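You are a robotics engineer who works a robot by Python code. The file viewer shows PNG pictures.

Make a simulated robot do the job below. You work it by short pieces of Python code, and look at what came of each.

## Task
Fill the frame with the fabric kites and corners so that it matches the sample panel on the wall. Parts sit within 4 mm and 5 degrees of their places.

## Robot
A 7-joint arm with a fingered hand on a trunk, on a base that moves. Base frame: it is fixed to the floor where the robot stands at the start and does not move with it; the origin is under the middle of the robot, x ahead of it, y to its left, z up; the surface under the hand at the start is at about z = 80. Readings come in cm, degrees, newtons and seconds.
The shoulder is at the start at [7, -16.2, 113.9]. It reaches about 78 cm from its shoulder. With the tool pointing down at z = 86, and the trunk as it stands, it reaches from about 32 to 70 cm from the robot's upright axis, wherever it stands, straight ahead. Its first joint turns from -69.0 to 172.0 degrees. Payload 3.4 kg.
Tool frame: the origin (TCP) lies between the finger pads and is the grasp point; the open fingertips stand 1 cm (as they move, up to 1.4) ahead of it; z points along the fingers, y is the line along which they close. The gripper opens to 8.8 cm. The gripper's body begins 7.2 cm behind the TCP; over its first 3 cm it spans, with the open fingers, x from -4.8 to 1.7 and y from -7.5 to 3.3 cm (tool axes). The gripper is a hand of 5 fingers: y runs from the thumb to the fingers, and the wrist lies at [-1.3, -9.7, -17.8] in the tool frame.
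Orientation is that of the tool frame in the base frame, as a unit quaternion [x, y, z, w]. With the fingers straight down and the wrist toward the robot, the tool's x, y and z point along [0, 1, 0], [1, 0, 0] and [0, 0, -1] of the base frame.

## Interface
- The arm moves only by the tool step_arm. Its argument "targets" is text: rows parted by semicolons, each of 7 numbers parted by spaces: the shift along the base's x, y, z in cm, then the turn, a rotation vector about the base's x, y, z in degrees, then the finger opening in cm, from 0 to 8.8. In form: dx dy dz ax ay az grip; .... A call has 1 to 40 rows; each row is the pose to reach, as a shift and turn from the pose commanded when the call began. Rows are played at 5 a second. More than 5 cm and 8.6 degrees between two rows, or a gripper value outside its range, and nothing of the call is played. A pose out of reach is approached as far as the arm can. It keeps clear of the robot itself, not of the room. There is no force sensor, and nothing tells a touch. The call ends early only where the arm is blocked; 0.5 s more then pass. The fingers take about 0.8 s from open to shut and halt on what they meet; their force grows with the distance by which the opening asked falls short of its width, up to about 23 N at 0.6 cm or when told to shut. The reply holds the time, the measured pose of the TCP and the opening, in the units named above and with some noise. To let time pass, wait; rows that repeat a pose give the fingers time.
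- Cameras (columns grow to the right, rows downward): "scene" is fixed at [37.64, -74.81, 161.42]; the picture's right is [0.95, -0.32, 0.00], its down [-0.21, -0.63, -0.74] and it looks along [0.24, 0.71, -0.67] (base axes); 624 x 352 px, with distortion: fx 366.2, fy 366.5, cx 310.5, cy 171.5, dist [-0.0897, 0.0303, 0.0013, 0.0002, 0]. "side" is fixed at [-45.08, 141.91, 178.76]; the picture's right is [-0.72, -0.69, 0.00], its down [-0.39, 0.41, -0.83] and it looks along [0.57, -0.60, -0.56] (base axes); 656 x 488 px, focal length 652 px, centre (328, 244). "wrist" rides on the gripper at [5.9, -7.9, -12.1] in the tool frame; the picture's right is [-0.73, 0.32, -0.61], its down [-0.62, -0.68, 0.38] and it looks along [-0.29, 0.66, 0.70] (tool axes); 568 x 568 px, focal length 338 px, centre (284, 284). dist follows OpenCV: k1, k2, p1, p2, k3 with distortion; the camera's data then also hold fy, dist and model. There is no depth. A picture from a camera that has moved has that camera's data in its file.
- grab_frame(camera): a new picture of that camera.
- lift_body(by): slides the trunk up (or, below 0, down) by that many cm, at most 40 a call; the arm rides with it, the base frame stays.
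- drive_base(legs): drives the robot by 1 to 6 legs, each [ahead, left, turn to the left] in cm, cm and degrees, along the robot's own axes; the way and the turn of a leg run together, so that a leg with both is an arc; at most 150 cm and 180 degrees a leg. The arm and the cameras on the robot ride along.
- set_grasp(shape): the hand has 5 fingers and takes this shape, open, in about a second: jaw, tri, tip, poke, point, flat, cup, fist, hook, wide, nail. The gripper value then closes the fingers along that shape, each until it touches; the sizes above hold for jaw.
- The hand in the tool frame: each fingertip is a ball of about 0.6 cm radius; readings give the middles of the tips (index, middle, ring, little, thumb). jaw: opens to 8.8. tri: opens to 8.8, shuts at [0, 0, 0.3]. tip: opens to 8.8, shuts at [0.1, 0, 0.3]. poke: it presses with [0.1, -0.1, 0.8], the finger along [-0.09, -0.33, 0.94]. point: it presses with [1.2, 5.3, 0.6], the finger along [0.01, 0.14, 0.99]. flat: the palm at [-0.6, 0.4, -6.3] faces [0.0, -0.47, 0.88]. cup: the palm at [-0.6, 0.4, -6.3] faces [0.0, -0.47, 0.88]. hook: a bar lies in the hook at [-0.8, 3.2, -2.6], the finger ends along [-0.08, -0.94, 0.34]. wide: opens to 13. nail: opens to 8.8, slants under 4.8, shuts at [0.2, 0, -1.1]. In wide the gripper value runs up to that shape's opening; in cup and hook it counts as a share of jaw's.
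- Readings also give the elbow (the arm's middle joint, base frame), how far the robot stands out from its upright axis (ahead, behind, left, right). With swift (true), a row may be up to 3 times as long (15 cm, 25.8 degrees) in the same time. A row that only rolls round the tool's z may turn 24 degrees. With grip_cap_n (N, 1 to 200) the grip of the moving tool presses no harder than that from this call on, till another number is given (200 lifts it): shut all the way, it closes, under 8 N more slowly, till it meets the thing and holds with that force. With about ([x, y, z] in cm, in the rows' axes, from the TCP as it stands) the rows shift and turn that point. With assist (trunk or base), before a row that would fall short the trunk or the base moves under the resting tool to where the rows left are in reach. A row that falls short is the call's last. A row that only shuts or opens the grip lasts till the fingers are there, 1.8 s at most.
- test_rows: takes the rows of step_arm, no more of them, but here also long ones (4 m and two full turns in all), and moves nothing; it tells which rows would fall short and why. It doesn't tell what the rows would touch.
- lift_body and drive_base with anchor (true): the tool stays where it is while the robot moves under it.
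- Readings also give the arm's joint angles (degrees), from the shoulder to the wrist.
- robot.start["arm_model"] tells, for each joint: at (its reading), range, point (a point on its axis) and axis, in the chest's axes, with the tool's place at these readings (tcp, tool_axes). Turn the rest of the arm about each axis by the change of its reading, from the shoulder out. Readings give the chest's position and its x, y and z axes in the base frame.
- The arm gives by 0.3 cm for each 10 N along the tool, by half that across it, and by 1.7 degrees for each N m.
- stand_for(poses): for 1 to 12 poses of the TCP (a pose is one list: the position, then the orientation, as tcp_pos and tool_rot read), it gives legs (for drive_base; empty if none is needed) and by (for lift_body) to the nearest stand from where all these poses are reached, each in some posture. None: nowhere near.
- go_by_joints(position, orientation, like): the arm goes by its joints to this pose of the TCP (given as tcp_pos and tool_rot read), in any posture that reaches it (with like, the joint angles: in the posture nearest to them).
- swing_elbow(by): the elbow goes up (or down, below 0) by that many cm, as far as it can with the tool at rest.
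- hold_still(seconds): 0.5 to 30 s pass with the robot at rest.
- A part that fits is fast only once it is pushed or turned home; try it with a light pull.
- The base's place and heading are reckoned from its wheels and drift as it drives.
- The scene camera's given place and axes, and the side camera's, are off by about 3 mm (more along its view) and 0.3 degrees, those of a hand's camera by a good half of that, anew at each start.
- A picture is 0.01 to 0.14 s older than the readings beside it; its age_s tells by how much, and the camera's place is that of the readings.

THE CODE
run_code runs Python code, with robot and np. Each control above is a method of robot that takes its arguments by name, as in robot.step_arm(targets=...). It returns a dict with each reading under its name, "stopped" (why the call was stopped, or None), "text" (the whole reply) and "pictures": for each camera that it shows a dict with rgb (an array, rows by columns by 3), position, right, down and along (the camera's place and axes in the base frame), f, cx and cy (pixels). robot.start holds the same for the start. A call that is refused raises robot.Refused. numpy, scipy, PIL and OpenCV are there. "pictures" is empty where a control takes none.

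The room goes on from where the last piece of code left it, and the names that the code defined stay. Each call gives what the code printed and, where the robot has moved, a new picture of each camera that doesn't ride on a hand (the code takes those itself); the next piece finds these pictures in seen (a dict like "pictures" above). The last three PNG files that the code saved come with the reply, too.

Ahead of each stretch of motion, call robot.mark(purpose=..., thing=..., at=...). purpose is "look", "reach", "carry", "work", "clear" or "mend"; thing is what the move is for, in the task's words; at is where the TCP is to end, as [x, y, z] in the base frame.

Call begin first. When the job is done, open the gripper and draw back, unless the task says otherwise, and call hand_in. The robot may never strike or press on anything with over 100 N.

Request:
begin()

```text
The code runs in /workdir/runs/start0.
t: 0.0
tcp_pos: [39.52, 12.37, 103.13]
tool_rot: [0.707, 0.707, 0.0, -0.001]
grip_width: 8.77
shape: jaw
fingertips: [[0.56, 4.89, 0.22], [-0.9, 5.0, 0.25], [-2.3, 5.03, 0.03], [-3.55, 4.71, -1.6], [-0.06, -4.99, 0.1]]
joint angles: [126.6, -1.3, -106.5, 113.6, 82.8, -75.1, 116.0]
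elbow: [32.39, -12.92, 131.79]
trunk travel left (down, up): [-62.5, 31.5]
robot x, y, heading: [-0.04, 0.42, -0.1]
stands out: [45.9, 26.1, 26.1, 26.1]
chest position: [-0.01, -0.07, 113.88]
chest axes: [[1.0, 0.0, -0.0007], [0.0, 1.0, 0.0005], [0.0007, -0.0005, 1.0]]
at 0 s; pictures: scene, side
```

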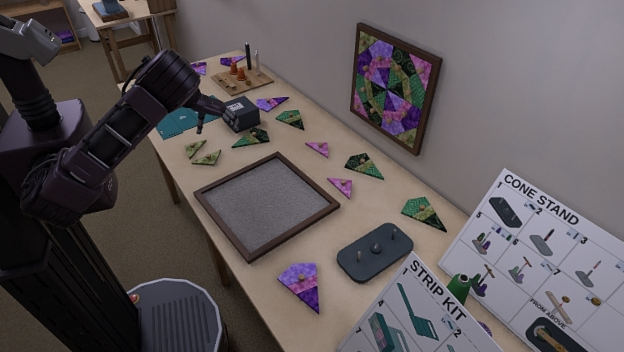

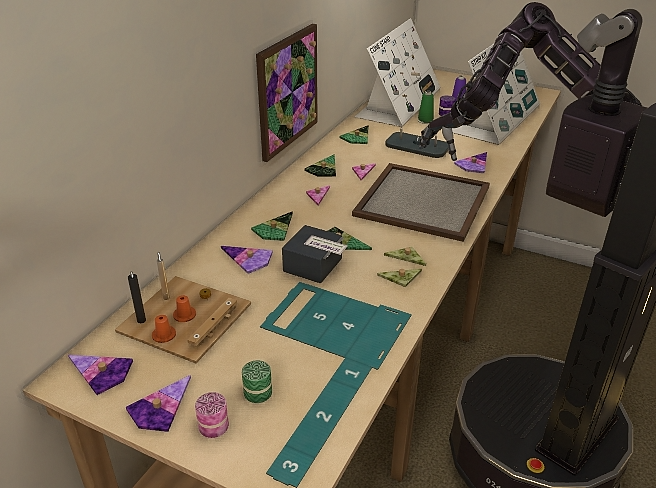

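```python
import numpy as np, cv2
from PIL import Image
print(robot.start.keys())
for k,v in robot.start.items():
    if k not in('pictures',): print(k, v)
P={}
for c in ['scene','side','wrist']:
    r=robot.grab_frame(camera=c)
    p=r['pictures'][c]; P[c]=p
    print(c,{k:v for k,v in p.items() if k!='rgb'})
    im=Image.fromarray(p['rgb']); 
    s=3 if c=='scene' else 2
    im.resize((im.width*s,im.height*s),Image.LANCZOS).save(c+'.png')
```

```text
dict_keys(['stopped', 'text', 't', 'tcp_pos', 'tool_rot', 'grip_width', 'shape', 'fingertips', 'joint angles', 'elbow', 'trunk travel left (down, up)', 'robot x, y, heading', 'stands out', 'chest position', 'chest axes', 'pictures', 'arm_model'])
stopped None
text t: 0.0
tcp_pos: [39.52, 12.37, 103.13]
tool_rot: [0.707, 0.707, 0.0, -0.001]
grip_width: 8.77
shape: jaw
fingertips: [[0.56, 4.89, 0.22], [-0.9, 5.0, 0.25], [-2.3, 5.03, 0.03], [-3.55, 4.71, -1.6], [-0.06, -4.99, 0.1]]
joint angles: [126.6, -1.3, -106.5, 113.6, 82.8, -75.1, 116.0]
elbow: [32.39, -12.92, 131.79]
trunk travel left (down, up): [-62.5, 31.5]
robot x, y, heading: [-0.04, 0.42, -0.1]
stands out: [45.9, 26.1, 26.1, 26.1]
chest position: [-0.01, -0.07, 113.88]
chest axes: [[1.0, 0.0, -0.0007], [0.0, 1.0, 0.0005], [0.0007, -0.0005, 1.0]]
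t 0.0
tcp_pos [39.52, 12.37, 103.13]
tool_rot [0.707, 0.707, 0.0, -0.001]
grip_width 8.77
shape jaw
fingertips [[0.56, 4.89, 0.22], [-0.9, 5.0, 0.25], [-2.3, 5.03, 0.03], [-3.55, 4.71, -1.6], [-0.06, -4.99, 0.1]]
joint angles [126.6, -1.3, -106.5, 113.6, 82.8, -75.1, 116.0]
elbow [32.39, -12.92, 131.79]
trunk travel left (down, up) [-62.5, 31.5]
robot x, y, heading [-0.04, 0.42, -0.1]
stands out [45.9, 26.1, 26.1, 26.1]
chest position [-0.01, -0.07, 113.88]
chest axes [[1.0, 0.0, -0.0007], [0.0, 1.0, 0.0005], [0.0007, -0.0005, 1.0]]
arm_model {'at': [126.56, -1.26, -106.54, 113.58, 82.77, -75.06, 115.97], 'range': [[-66.0, 170.0], [-23.0, 147.0], [-147.0, 147.0], [2.0, 144.0], [-164.0, 164.0], [-81.0, 81.0], [-172.0, 172.0]], 'point': [[6.92, -9.46, 0.01], [6.92, -16.11, 0.01], [14.36, -15.91, 5.54], [32.16, -12.69, 17.74], [32.92, -4.28, 15.18], [29.71, 11.16, 7.02], [33.02, 11.16, 2.63]], 'axis': [[0.0, -1.0, 0.0005], [0.5961, -0.0004, -0.8029], [0.8027, 0.0222, 0.596], [-0.5765, 0.285, 0.7658], [-0.181, 0.8694, -0.4598], [0.7179, 0.4363, 0.5425], [0.6028, 0.0001, -0.7979]], 'slides': [False, False, False, False, False, False, False], 'tcp': [39.42, 12.42, -10.75], 'tool_axes': [[0.0013, 1.0, 0.0012], [1.0, -0.0013, 0.0013], [0.0013, 0.0012, -1.0]]}
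scene {'position': array([ 37.64, -74.81, 161.42]), 'right': array([ 0.9482, -0.3178,  0.    ]), 'down': array([-0.2125, -0.634 , -0.7436]), 'along': array([ 0.2363,  0.7051, -0.6686]), 'f': 366.2, 'cx': 310.5, 'cy': 171.5, 'fy': 366.5, 'dist': array([-0.0897,  0.0303,  0.0013,  0.0002,  0.    ]), 'model': 'radial', 'age_s': 0.045}
side {'position': array([-45.08, 141.91, 178.76]), 'right': array([-0.7216, -0.6923,  0.    ]), 'down': array([-0.389 ,  0.4055, -0.8272]), 'along': array([ 0.5727, -0.597 , -0.5619]), 'f': 651.9, 'cx': 328.0, 'cy': 244.0, 'age_s': 0.047}
wrist {'position': array([ 31.67,  18.01, 115.24]), 'right': array([ 0.3239, -0.7263,  0.6063]), 'down': array([-0.6806, -0.624 , -0.3839]), 'along': array([ 0.6572, -0.2883, -0.6964]), 'f': 338.1, 'cx': 284.0, 'cy': 284.0, 'age_s': 0.026}
at 0 s; pictures: scene.png, side.png, wrist.png
```

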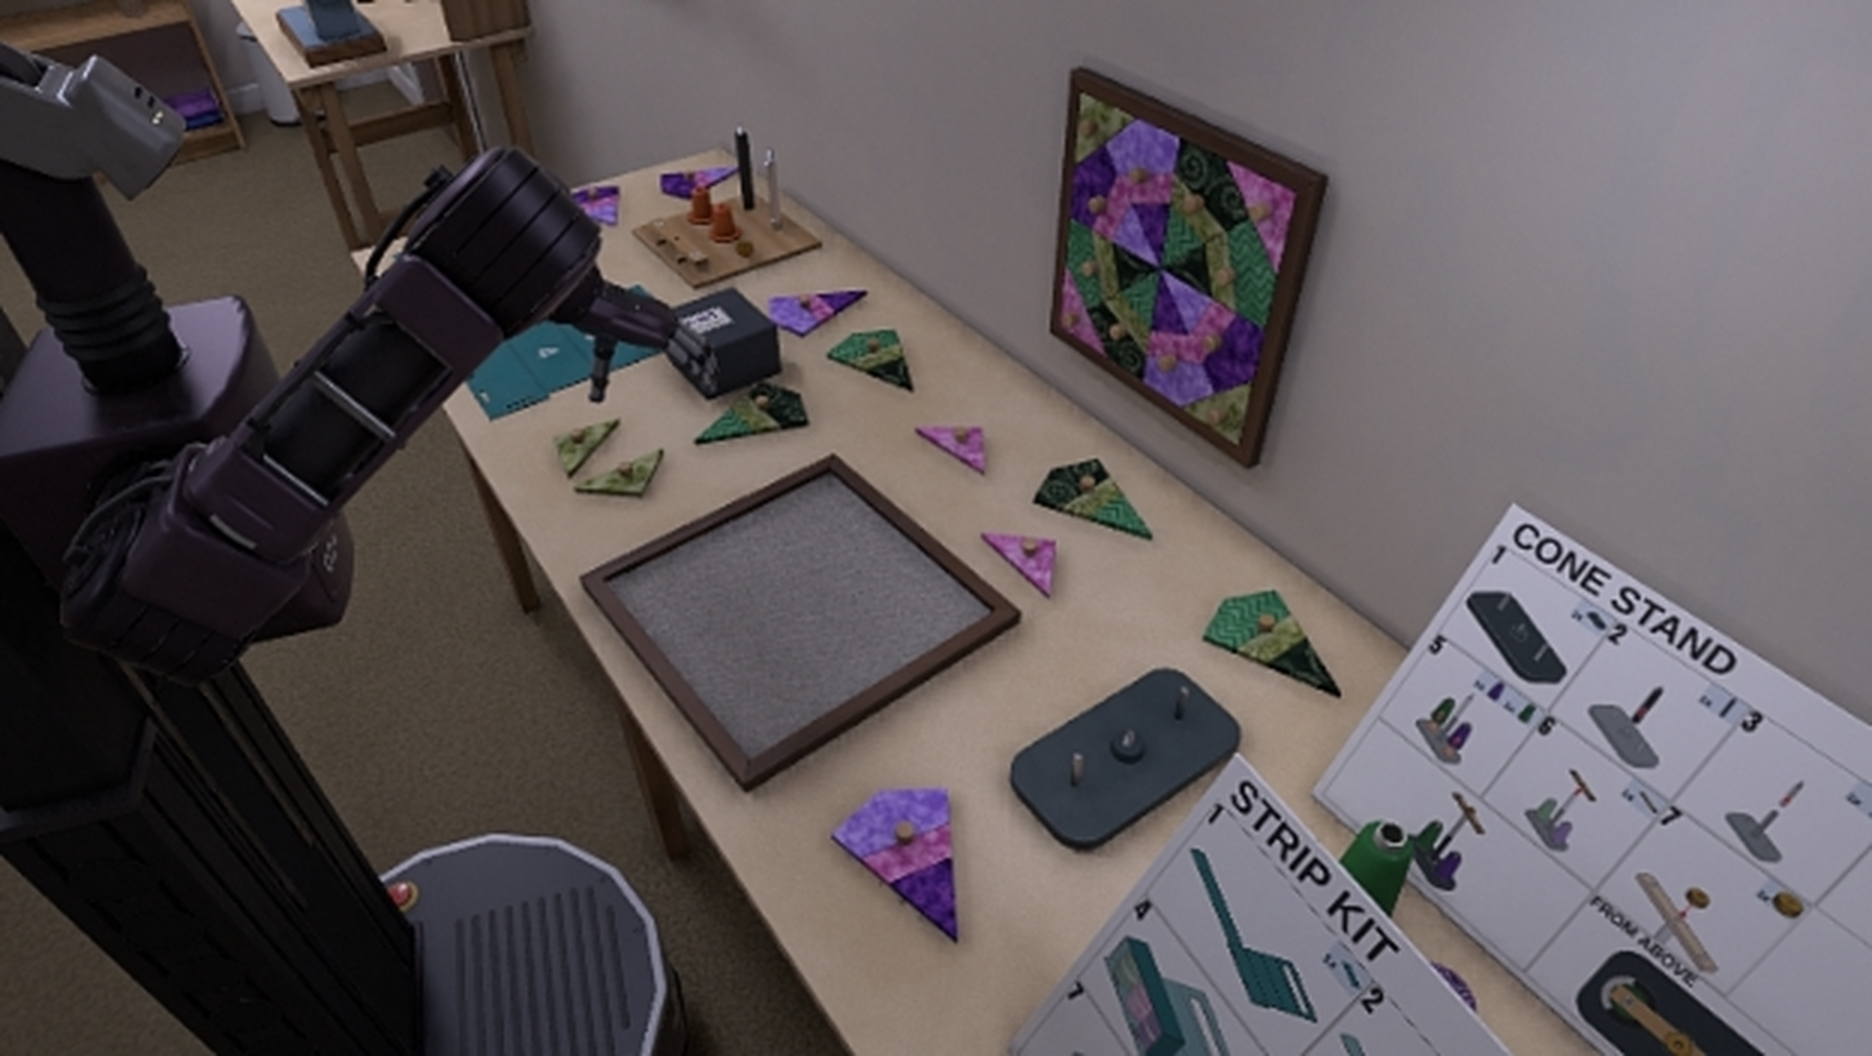

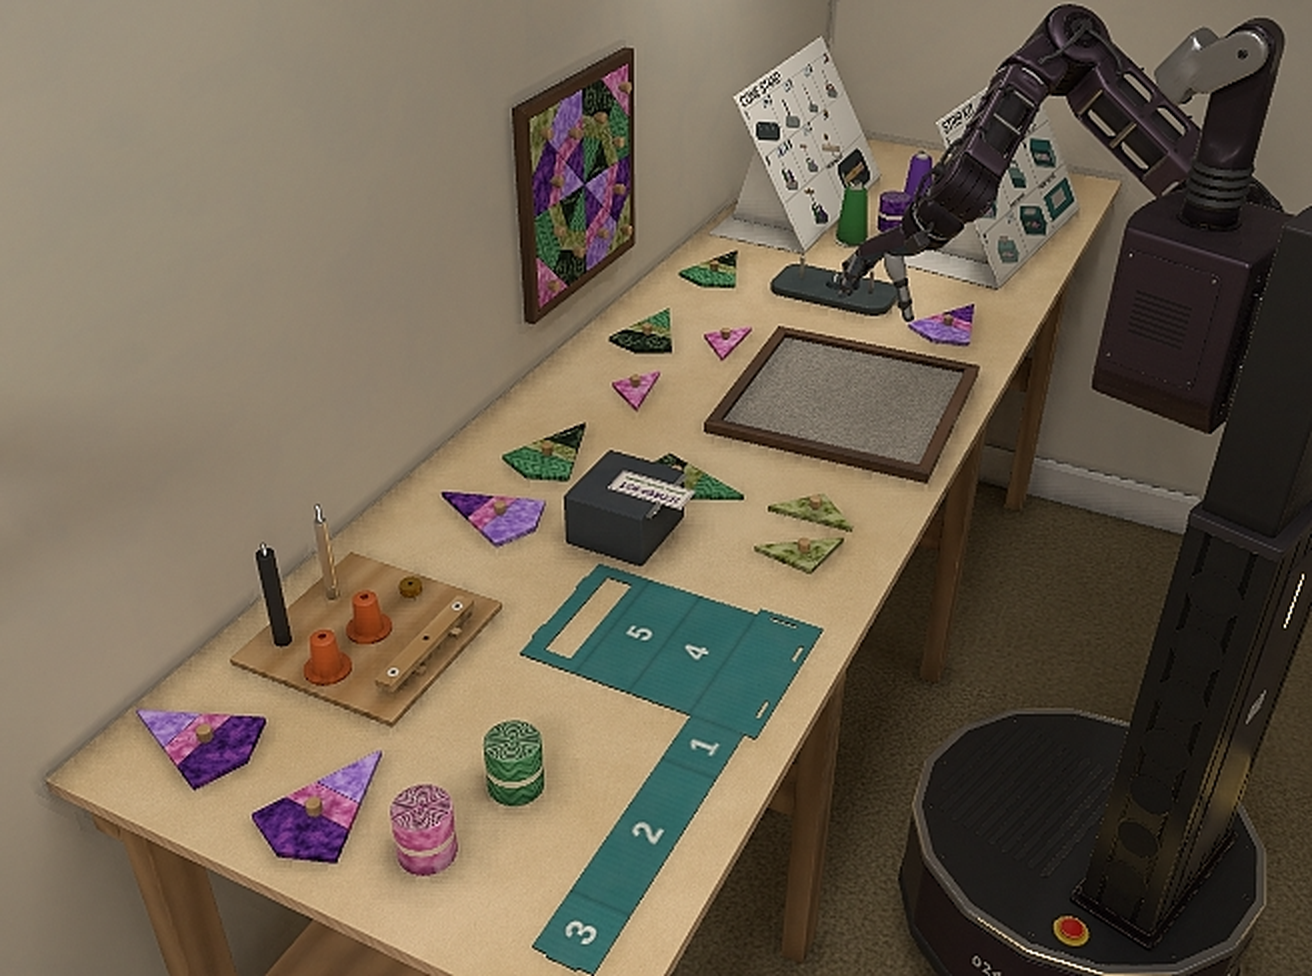

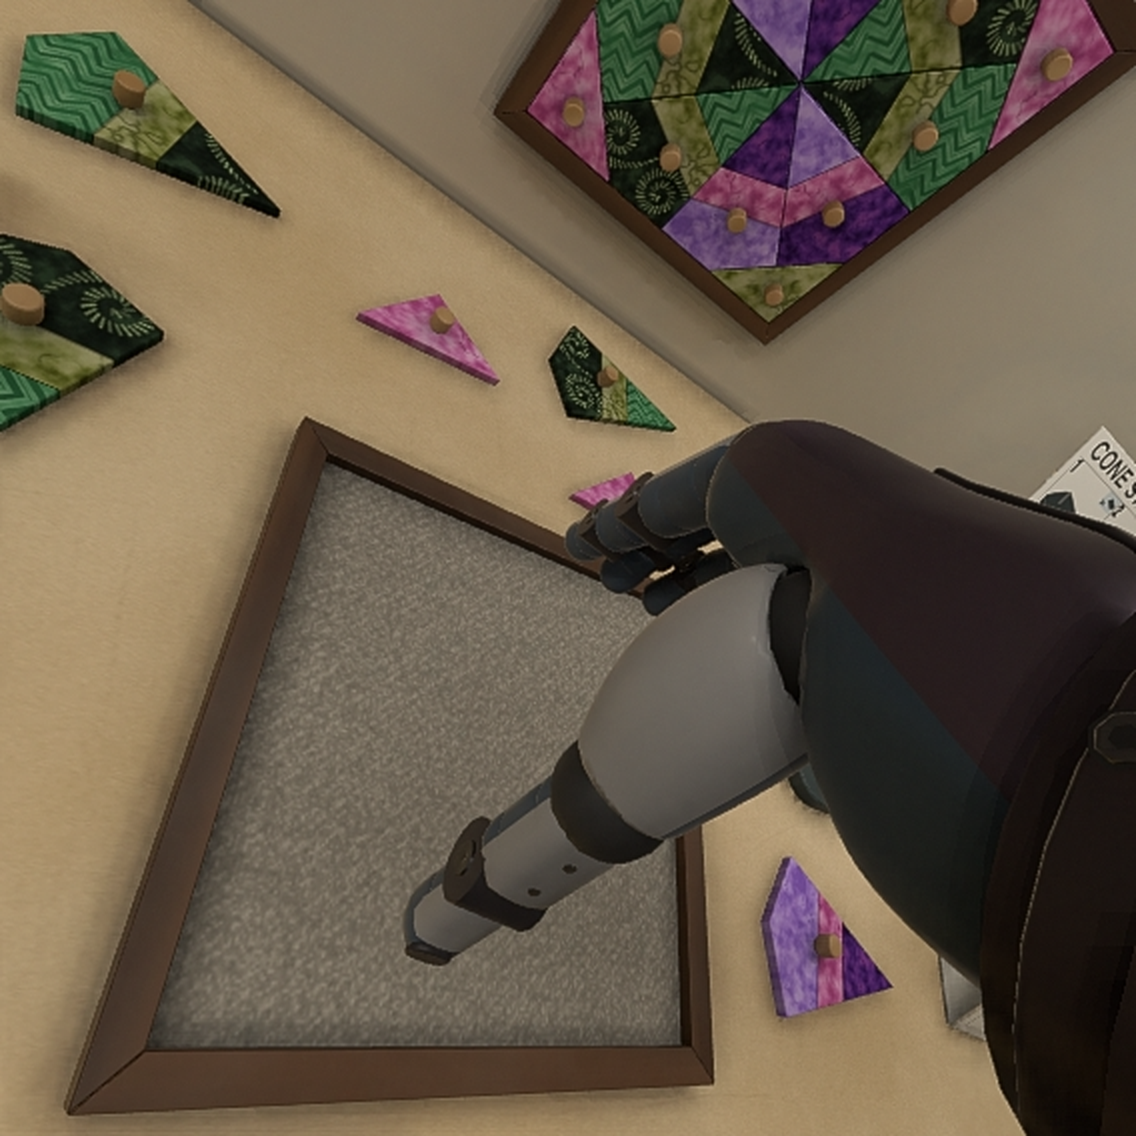

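```python
from scipy.spatial.transform import Rotation as Rot
from scipy.optimize import least_squares
def grab(c,n=1):
    ims=[];ps=[]
    for i in range(n):
        r=robot.grab_frame(camera=c); p=r['pictures'][c]; ims.append(p['rgb'].astype(np.float32)); ps.append(p)
    p=dict(p); p['rgb']=np.clip(np.mean(ims,0)+.5,0,255).astype(np.uint8)
    for k in ('position','right','down','along'):
        p[k]=np.mean([q[k] for q in ps],0)
    p['reading']={k:v for k,v in r.items() if k not in('pictures','text')}
    return p
def camR(p):
    R=np.array([p['right'],p['down'],p['along']],float)
    u,s,vt=np.linalg.svd(R); return u@vt
def proj(p,X):
    X=np.asarray(X,float); c=(X-p['position'])@camR(p).T
    x=c[...,0]/c[...,2]; y=c[...,1]/c[...,2]
    if 'dist' in p:
        k1,k2,p1,p2,k3=p['dist']; r2=x*x+y*y; f=1+k1*r2+k2*r2*r2+k3*r2**3
        x,y=x*f+2*p1*x*y+p2*(r2+2*x*x), y*f+p1*(r2+2*y*y)+2*p2*x*y
    return np.stack([x*p['f']+p['cx'],y*p.get('fy',p['f'])+p['cy']],-1)
def ray(p,uv):
    uv=np.asarray(uv,float).reshape(-1,2)
    K=np.array([[p['f'],0,p['cx']],[0,p.get('fy',p['f']),p['cy']],[0,0,1]])
    n=cv2.undistortPoints(uv.reshape(-1,1,2),K,np.array(p.get('dist',np.zeros(5)),float)).reshape(-1,2)
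    d=np.c_[n,np.ones(len(n))]@camR(p); return d/np.linalg.norm(d,axis=1,keepdims=True)
def onz(p,uv,z):
    d=ray(p,uv); return p['position']+d*((z-p['position'][2])/d[:,2])[:,None]
def tri(obs):
    A=np.zeros((3,3));b=np.zeros(3)
    for p,uv in obs:
        d=ray(p,uv)[0]; M=np.eye(3)-np.outer(d,d); A+=M;b+=M@p['position']
    X=np.linalg.solve(A,b); return X,[np.round(proj(p,X)-uv,1) for p,uv in obs]
def rect(p,O,U,V,w,h,s):
    # pixel (i,j) -> O+U*j/s+V*i/s
    jj,ii=np.meshgrid(np.arange(int(w*s)),np.arange(int(h*s)))
    X=np.array(O)+jj[...,None]/s*np.array(U)+ii[...,None]/s*np.array(V)
    uv=proj(p,X).astype(np.float32)
    uv[((X-p['position'])@p['along'])<=0]=-10
    return cv2.remap(p['rgb'],uv[...,0],uv[...,1],cv2.INTER_CUBIC)
def top(p,x0,x1,y0,y1,z,s,grid=5):
    im=rect(p,[x1,y1,z],[0,-1,0],[-1,0,0],y1-y0,x1-x0,s).copy()
    if grid:
        for x in range(int(np.ceil(x0/grid))*grid,int(x1)+1,grid):
            i=int((x1-x)*s); cv2.line(im,(0,i),(8,i),(255,255,255),1); cv2.putText(im,str(x),(10,i+4),0,0.4,(255,255,255),1)
        for y in range(int(np.ceil(y0/grid))*grid,int(y1)+1,grid):
            j=int((y1-y)*s); cv2.line(im,(j,0),(j,8),(255,255,255),1); cv2.putText(im,str(y),(j-8,20),0,0.4,(255,255,255),1)
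    return im
def save(im,n): Image.fromarray(im).save(n+'.png')
P0={c:grab(c,8) for c in ['scene','side','wrist']}
S,D,W=P0['scene'],P0['side'],P0['wrist']
print(W['reading'])
f=lambda u,v,s:np.array([(u+.5)/s-.5,(v+.5)/s-.5])
# frame outer top corners
print(tri([(S,f(833,455,3)),(D,f(706,423,2)),(W,f(306,417,2))]))
print(tri([(S,f(581,579,3)),(D,f(928,471,2)),(W,f(67,1108,2))]))
print(tri([(S,f(746,783,3)),(D,f(979,366,2)),(W,f(713,1083,2))]))
print(tri([(S,f(1020,613,3)),(D,f(781,326,2))]))
# panel centre
print(tri([(S,f(1163,268,3)),(D,f(583,183,2)),(W,f(801,81,2))]))
save(top(S,20,95,-60,110,80.6,9),'a');save(top(D,20,95,-60,110,80.6,9),'b');save(top(W,20,95,-60,110,80.6,9),'c')
```

```text
{'stopped': None, 'taken': ''}
(array([58.61774475, 23.04087421, 82.18899706]), [array([ 0.9, -1.7]), array([1.6, 2.2]), array([2.4, 0.1])])
(array([28.89611136, 11.85537527, 82.24229356]), [array([ 1.1, -2.3]), array([1.4, 2.5]), array([8.4, 1.5])])
(array([ 39.98869193, -18.12559588,  82.08271002]), [array([ 0.8, -1.4]), array([0.9, 2.1]), array([ 4.4, -0.3])])
(array([69.78291282, -7.37270471, 82.53182987]), [array([ 1.5, -1.7]), array([1.6, 1.4])])
(array([ 92.89410159,  13.62696783, 105.45360881]), [array([ 1.3, -1.7]), array([1.1, 3.5]), array([ 3.3, -2.4])])
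at 0 s; pictures: a.png, b.png, c.png
```

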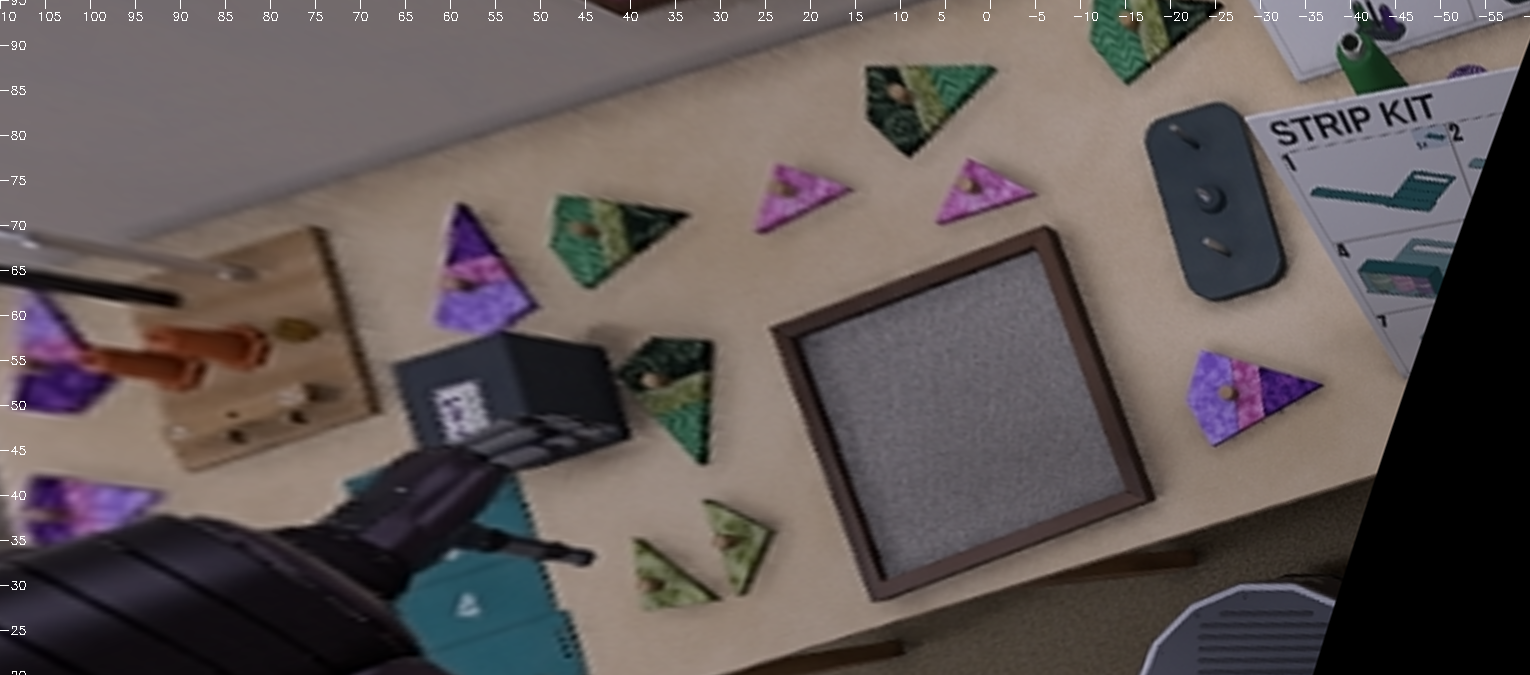

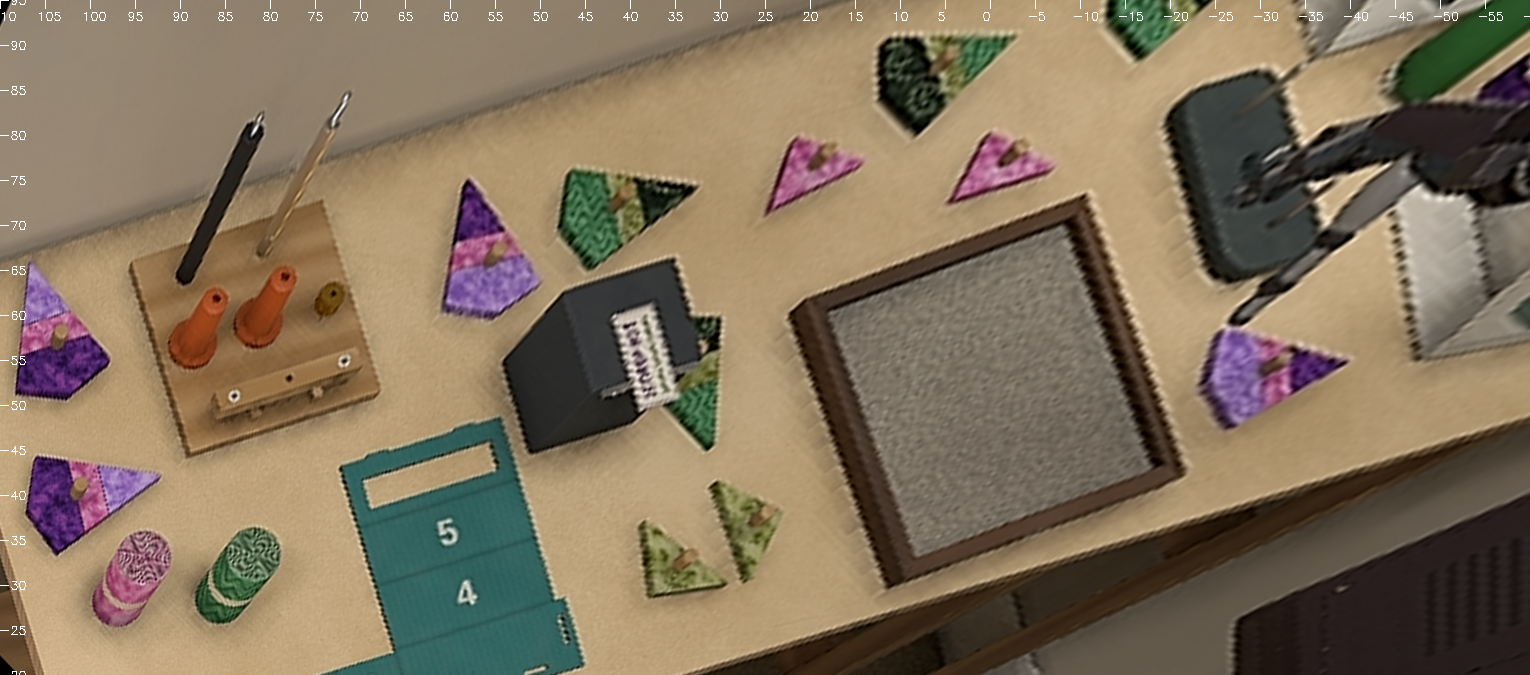

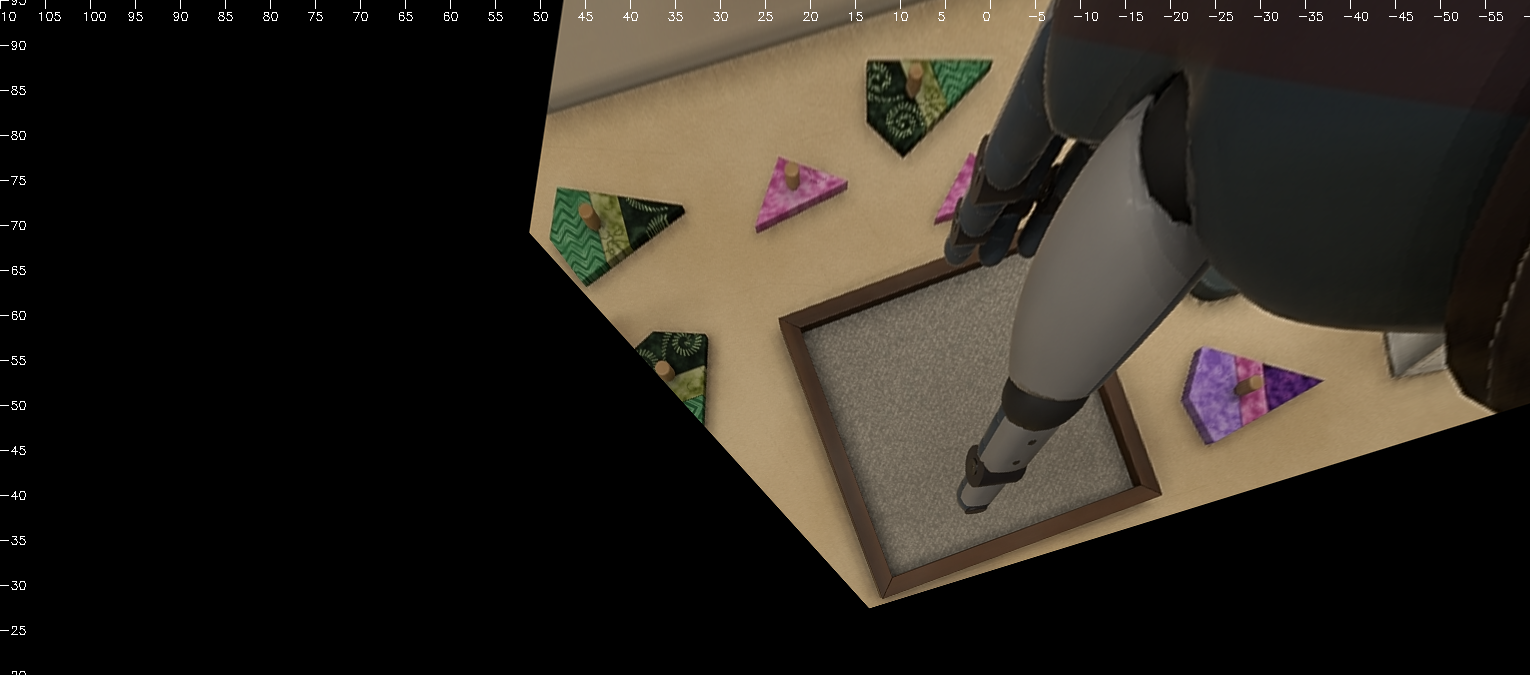

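```python
a=np.radians(16.7); U=np.array([np.sin(a),-np.cos(a),0]); V=np.array([0,0,-1.])
C=np.array([92.9,13.6,105.45])
ims=[rect(p,C-U*20-V*20,U,V,40,40,15) for p in (S,D,W)]
im=np.hstack(ims); save(np.clip(im.astype(float)*1.5,0,255).astype(np.uint8),'a')
def crop(p,u0,v0,u1,v1,s,g=1.3):
    im=cv2.resize(p['rgb'][v0:v1,u0:u1],None,fx=s,fy=s,interpolation=cv2.INTER_CUBIC)
    return np.clip(im*float(g),0,255).astype(np.uint8)
save(crop(W,0,0,568,300,3),'b')
save(crop(W,0,200,568,568,3),'c')
```

```text
at 0 s; pictures: a.png, b.png, c.png
```

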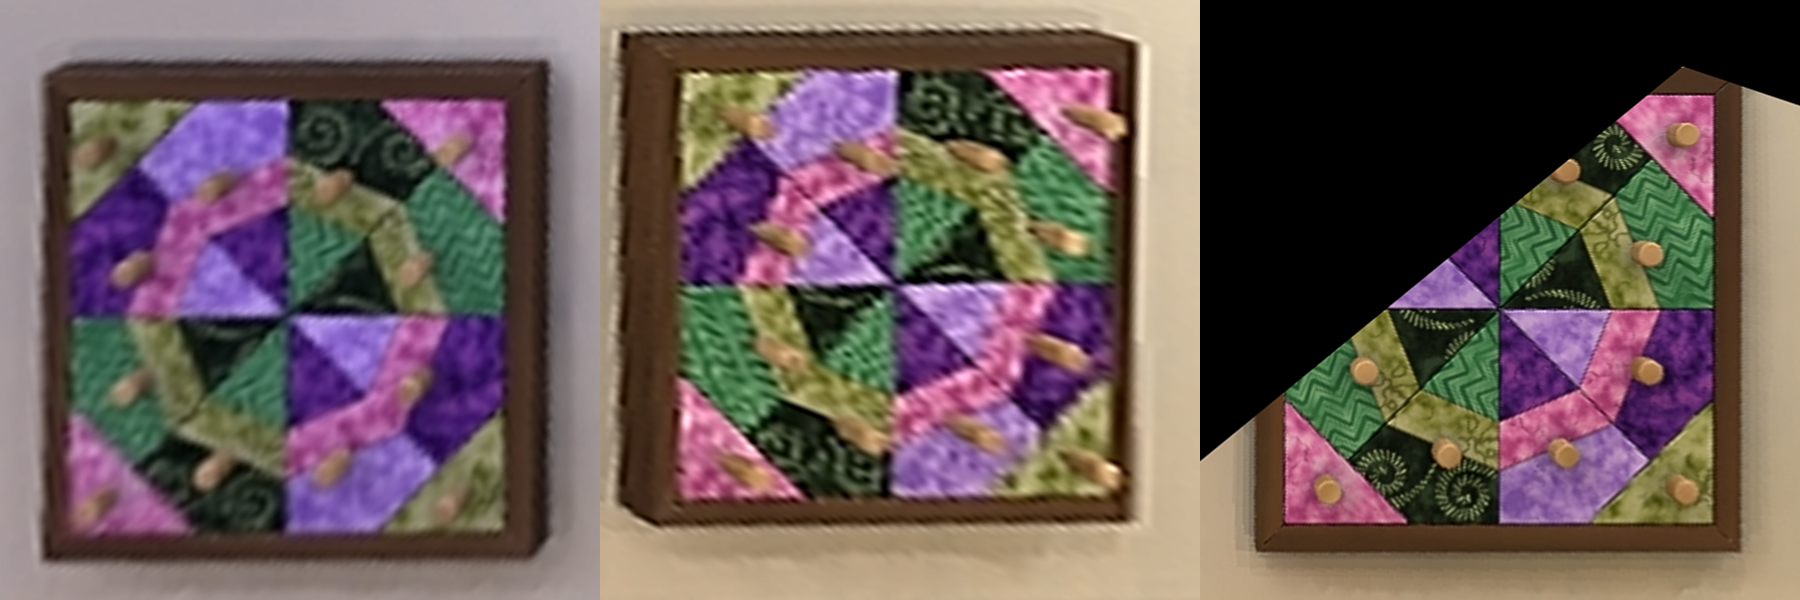

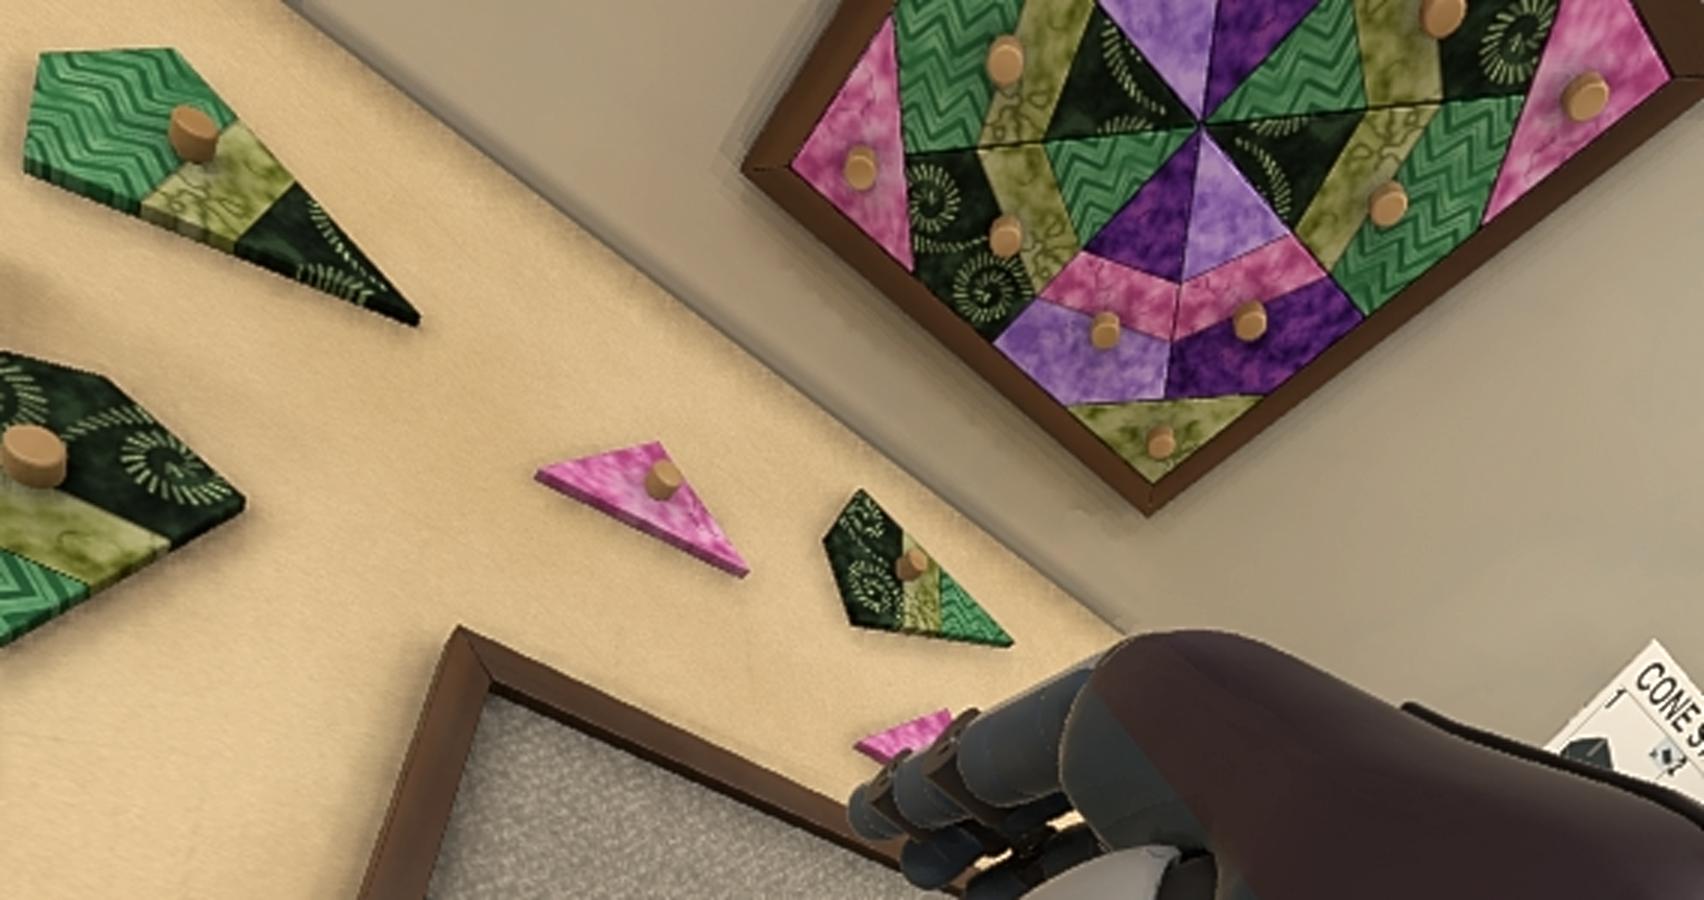

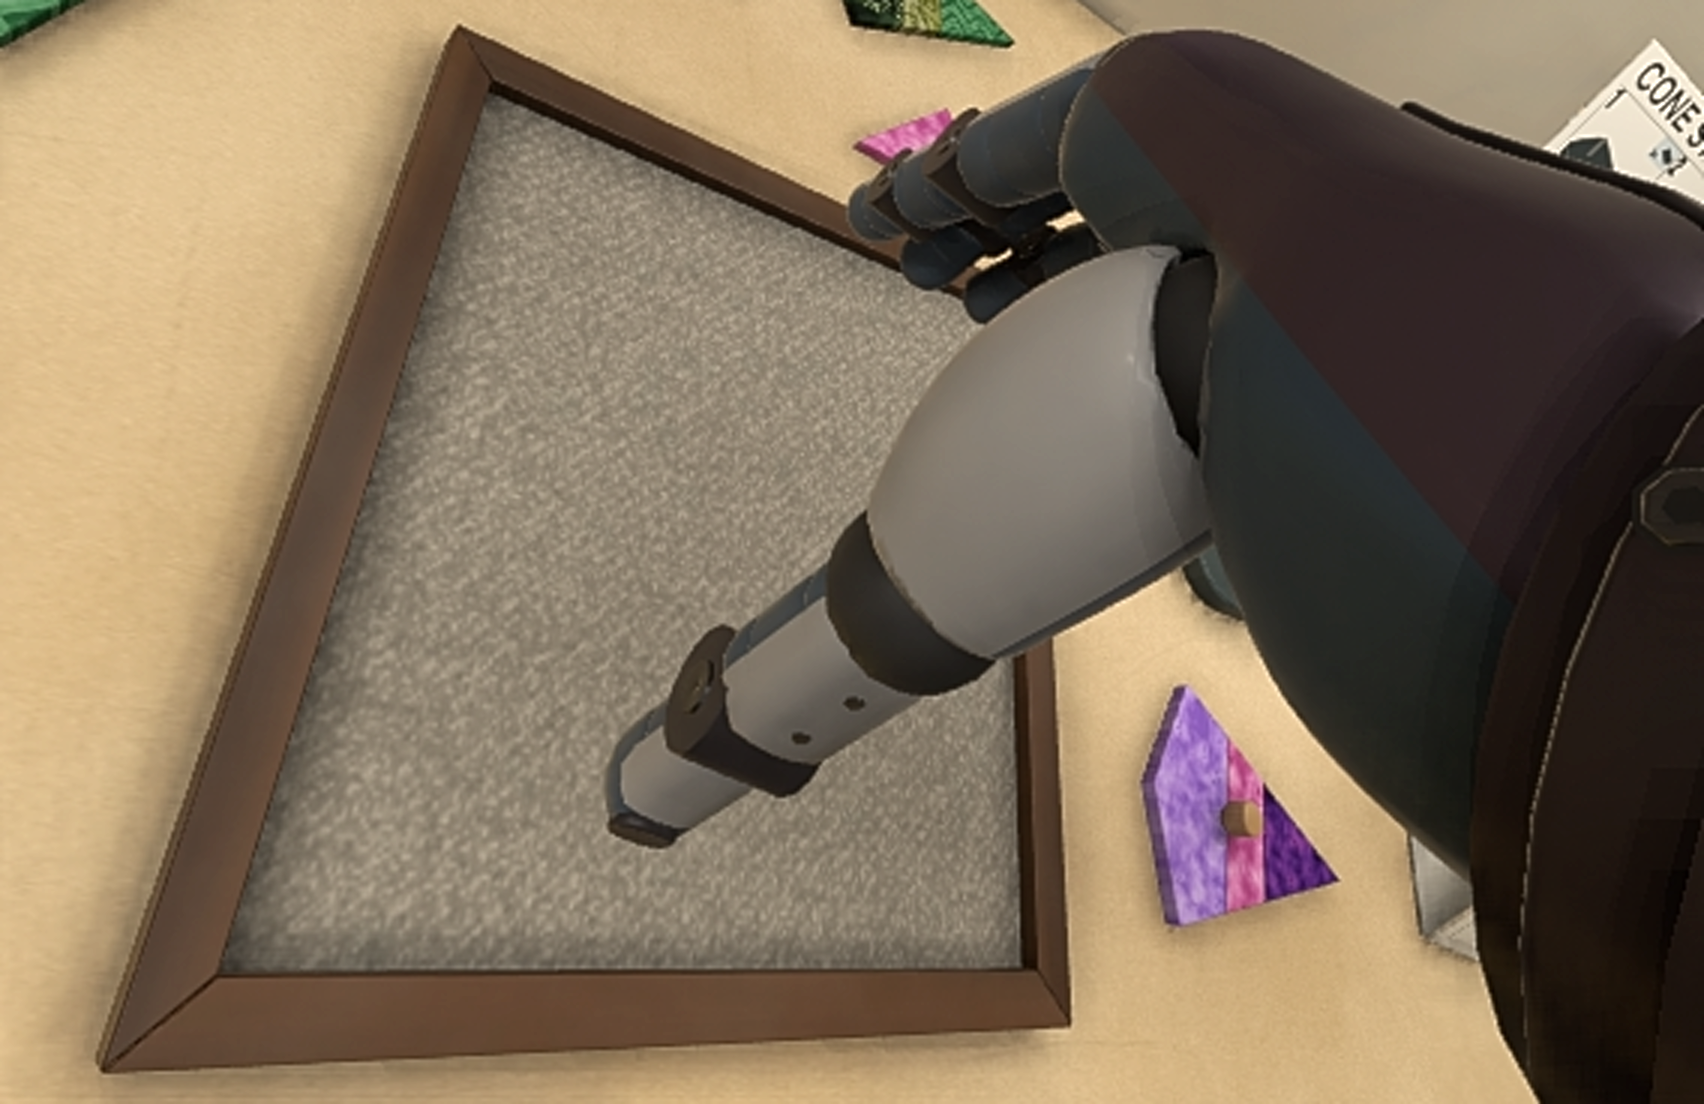

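```python
save(crop(D,330,180,656,488,4,2.0),'a'); save(crop(S,0,100,320,352,4,2.2),'b')
print(onz(S,[f(530,608,3),f(678,855,3)],0))
print(onz(D,[f(800,958,2),f(932,680,2),f(1015,510,2)],0))
print('edge S',onz(S,[f(450,420,3),f(600,655,3),f(850,1050,3)],80.3))
print('edge D',onz(D,[f(640,976,2),f(900,575,2),f(1118,182,2)],80.3))
print('chest',tri([(S,f(345,620,3)),(D,f(1092,388,2))]))
```

```text
[[ 8.19500818 94.82871165  0.        ]
 [28.23525943 29.38665976  0.        ]]
[[ 2.83493811e+01  3.23132370e+01  0.00000000e+00]
 [ 4.98863959e+01 -3.69221313e+01  0.00000000e+00]
 [ 6.91688420e+01 -1.00546161e+02  2.84217094e-14]]
edge S [[ 14.91265356  46.79134708  80.3       ]
 [ 29.08378603   1.7764057   80.3       ]
 [ 42.2065868  -42.31883044  80.3       ]]
edge D [[   4.23578494   92.57027991   80.3       ]
 [  20.70507201   30.27073252   80.3       ]
 [  64.43567123 -109.26035481   80.3       ]]
chest (array([12.84316085, -1.63929642, 95.98292137]), [array([ 8.8, -4.5]), array([9.2, 1.9])])
at 0 s; pictures: a.png, b.png
```

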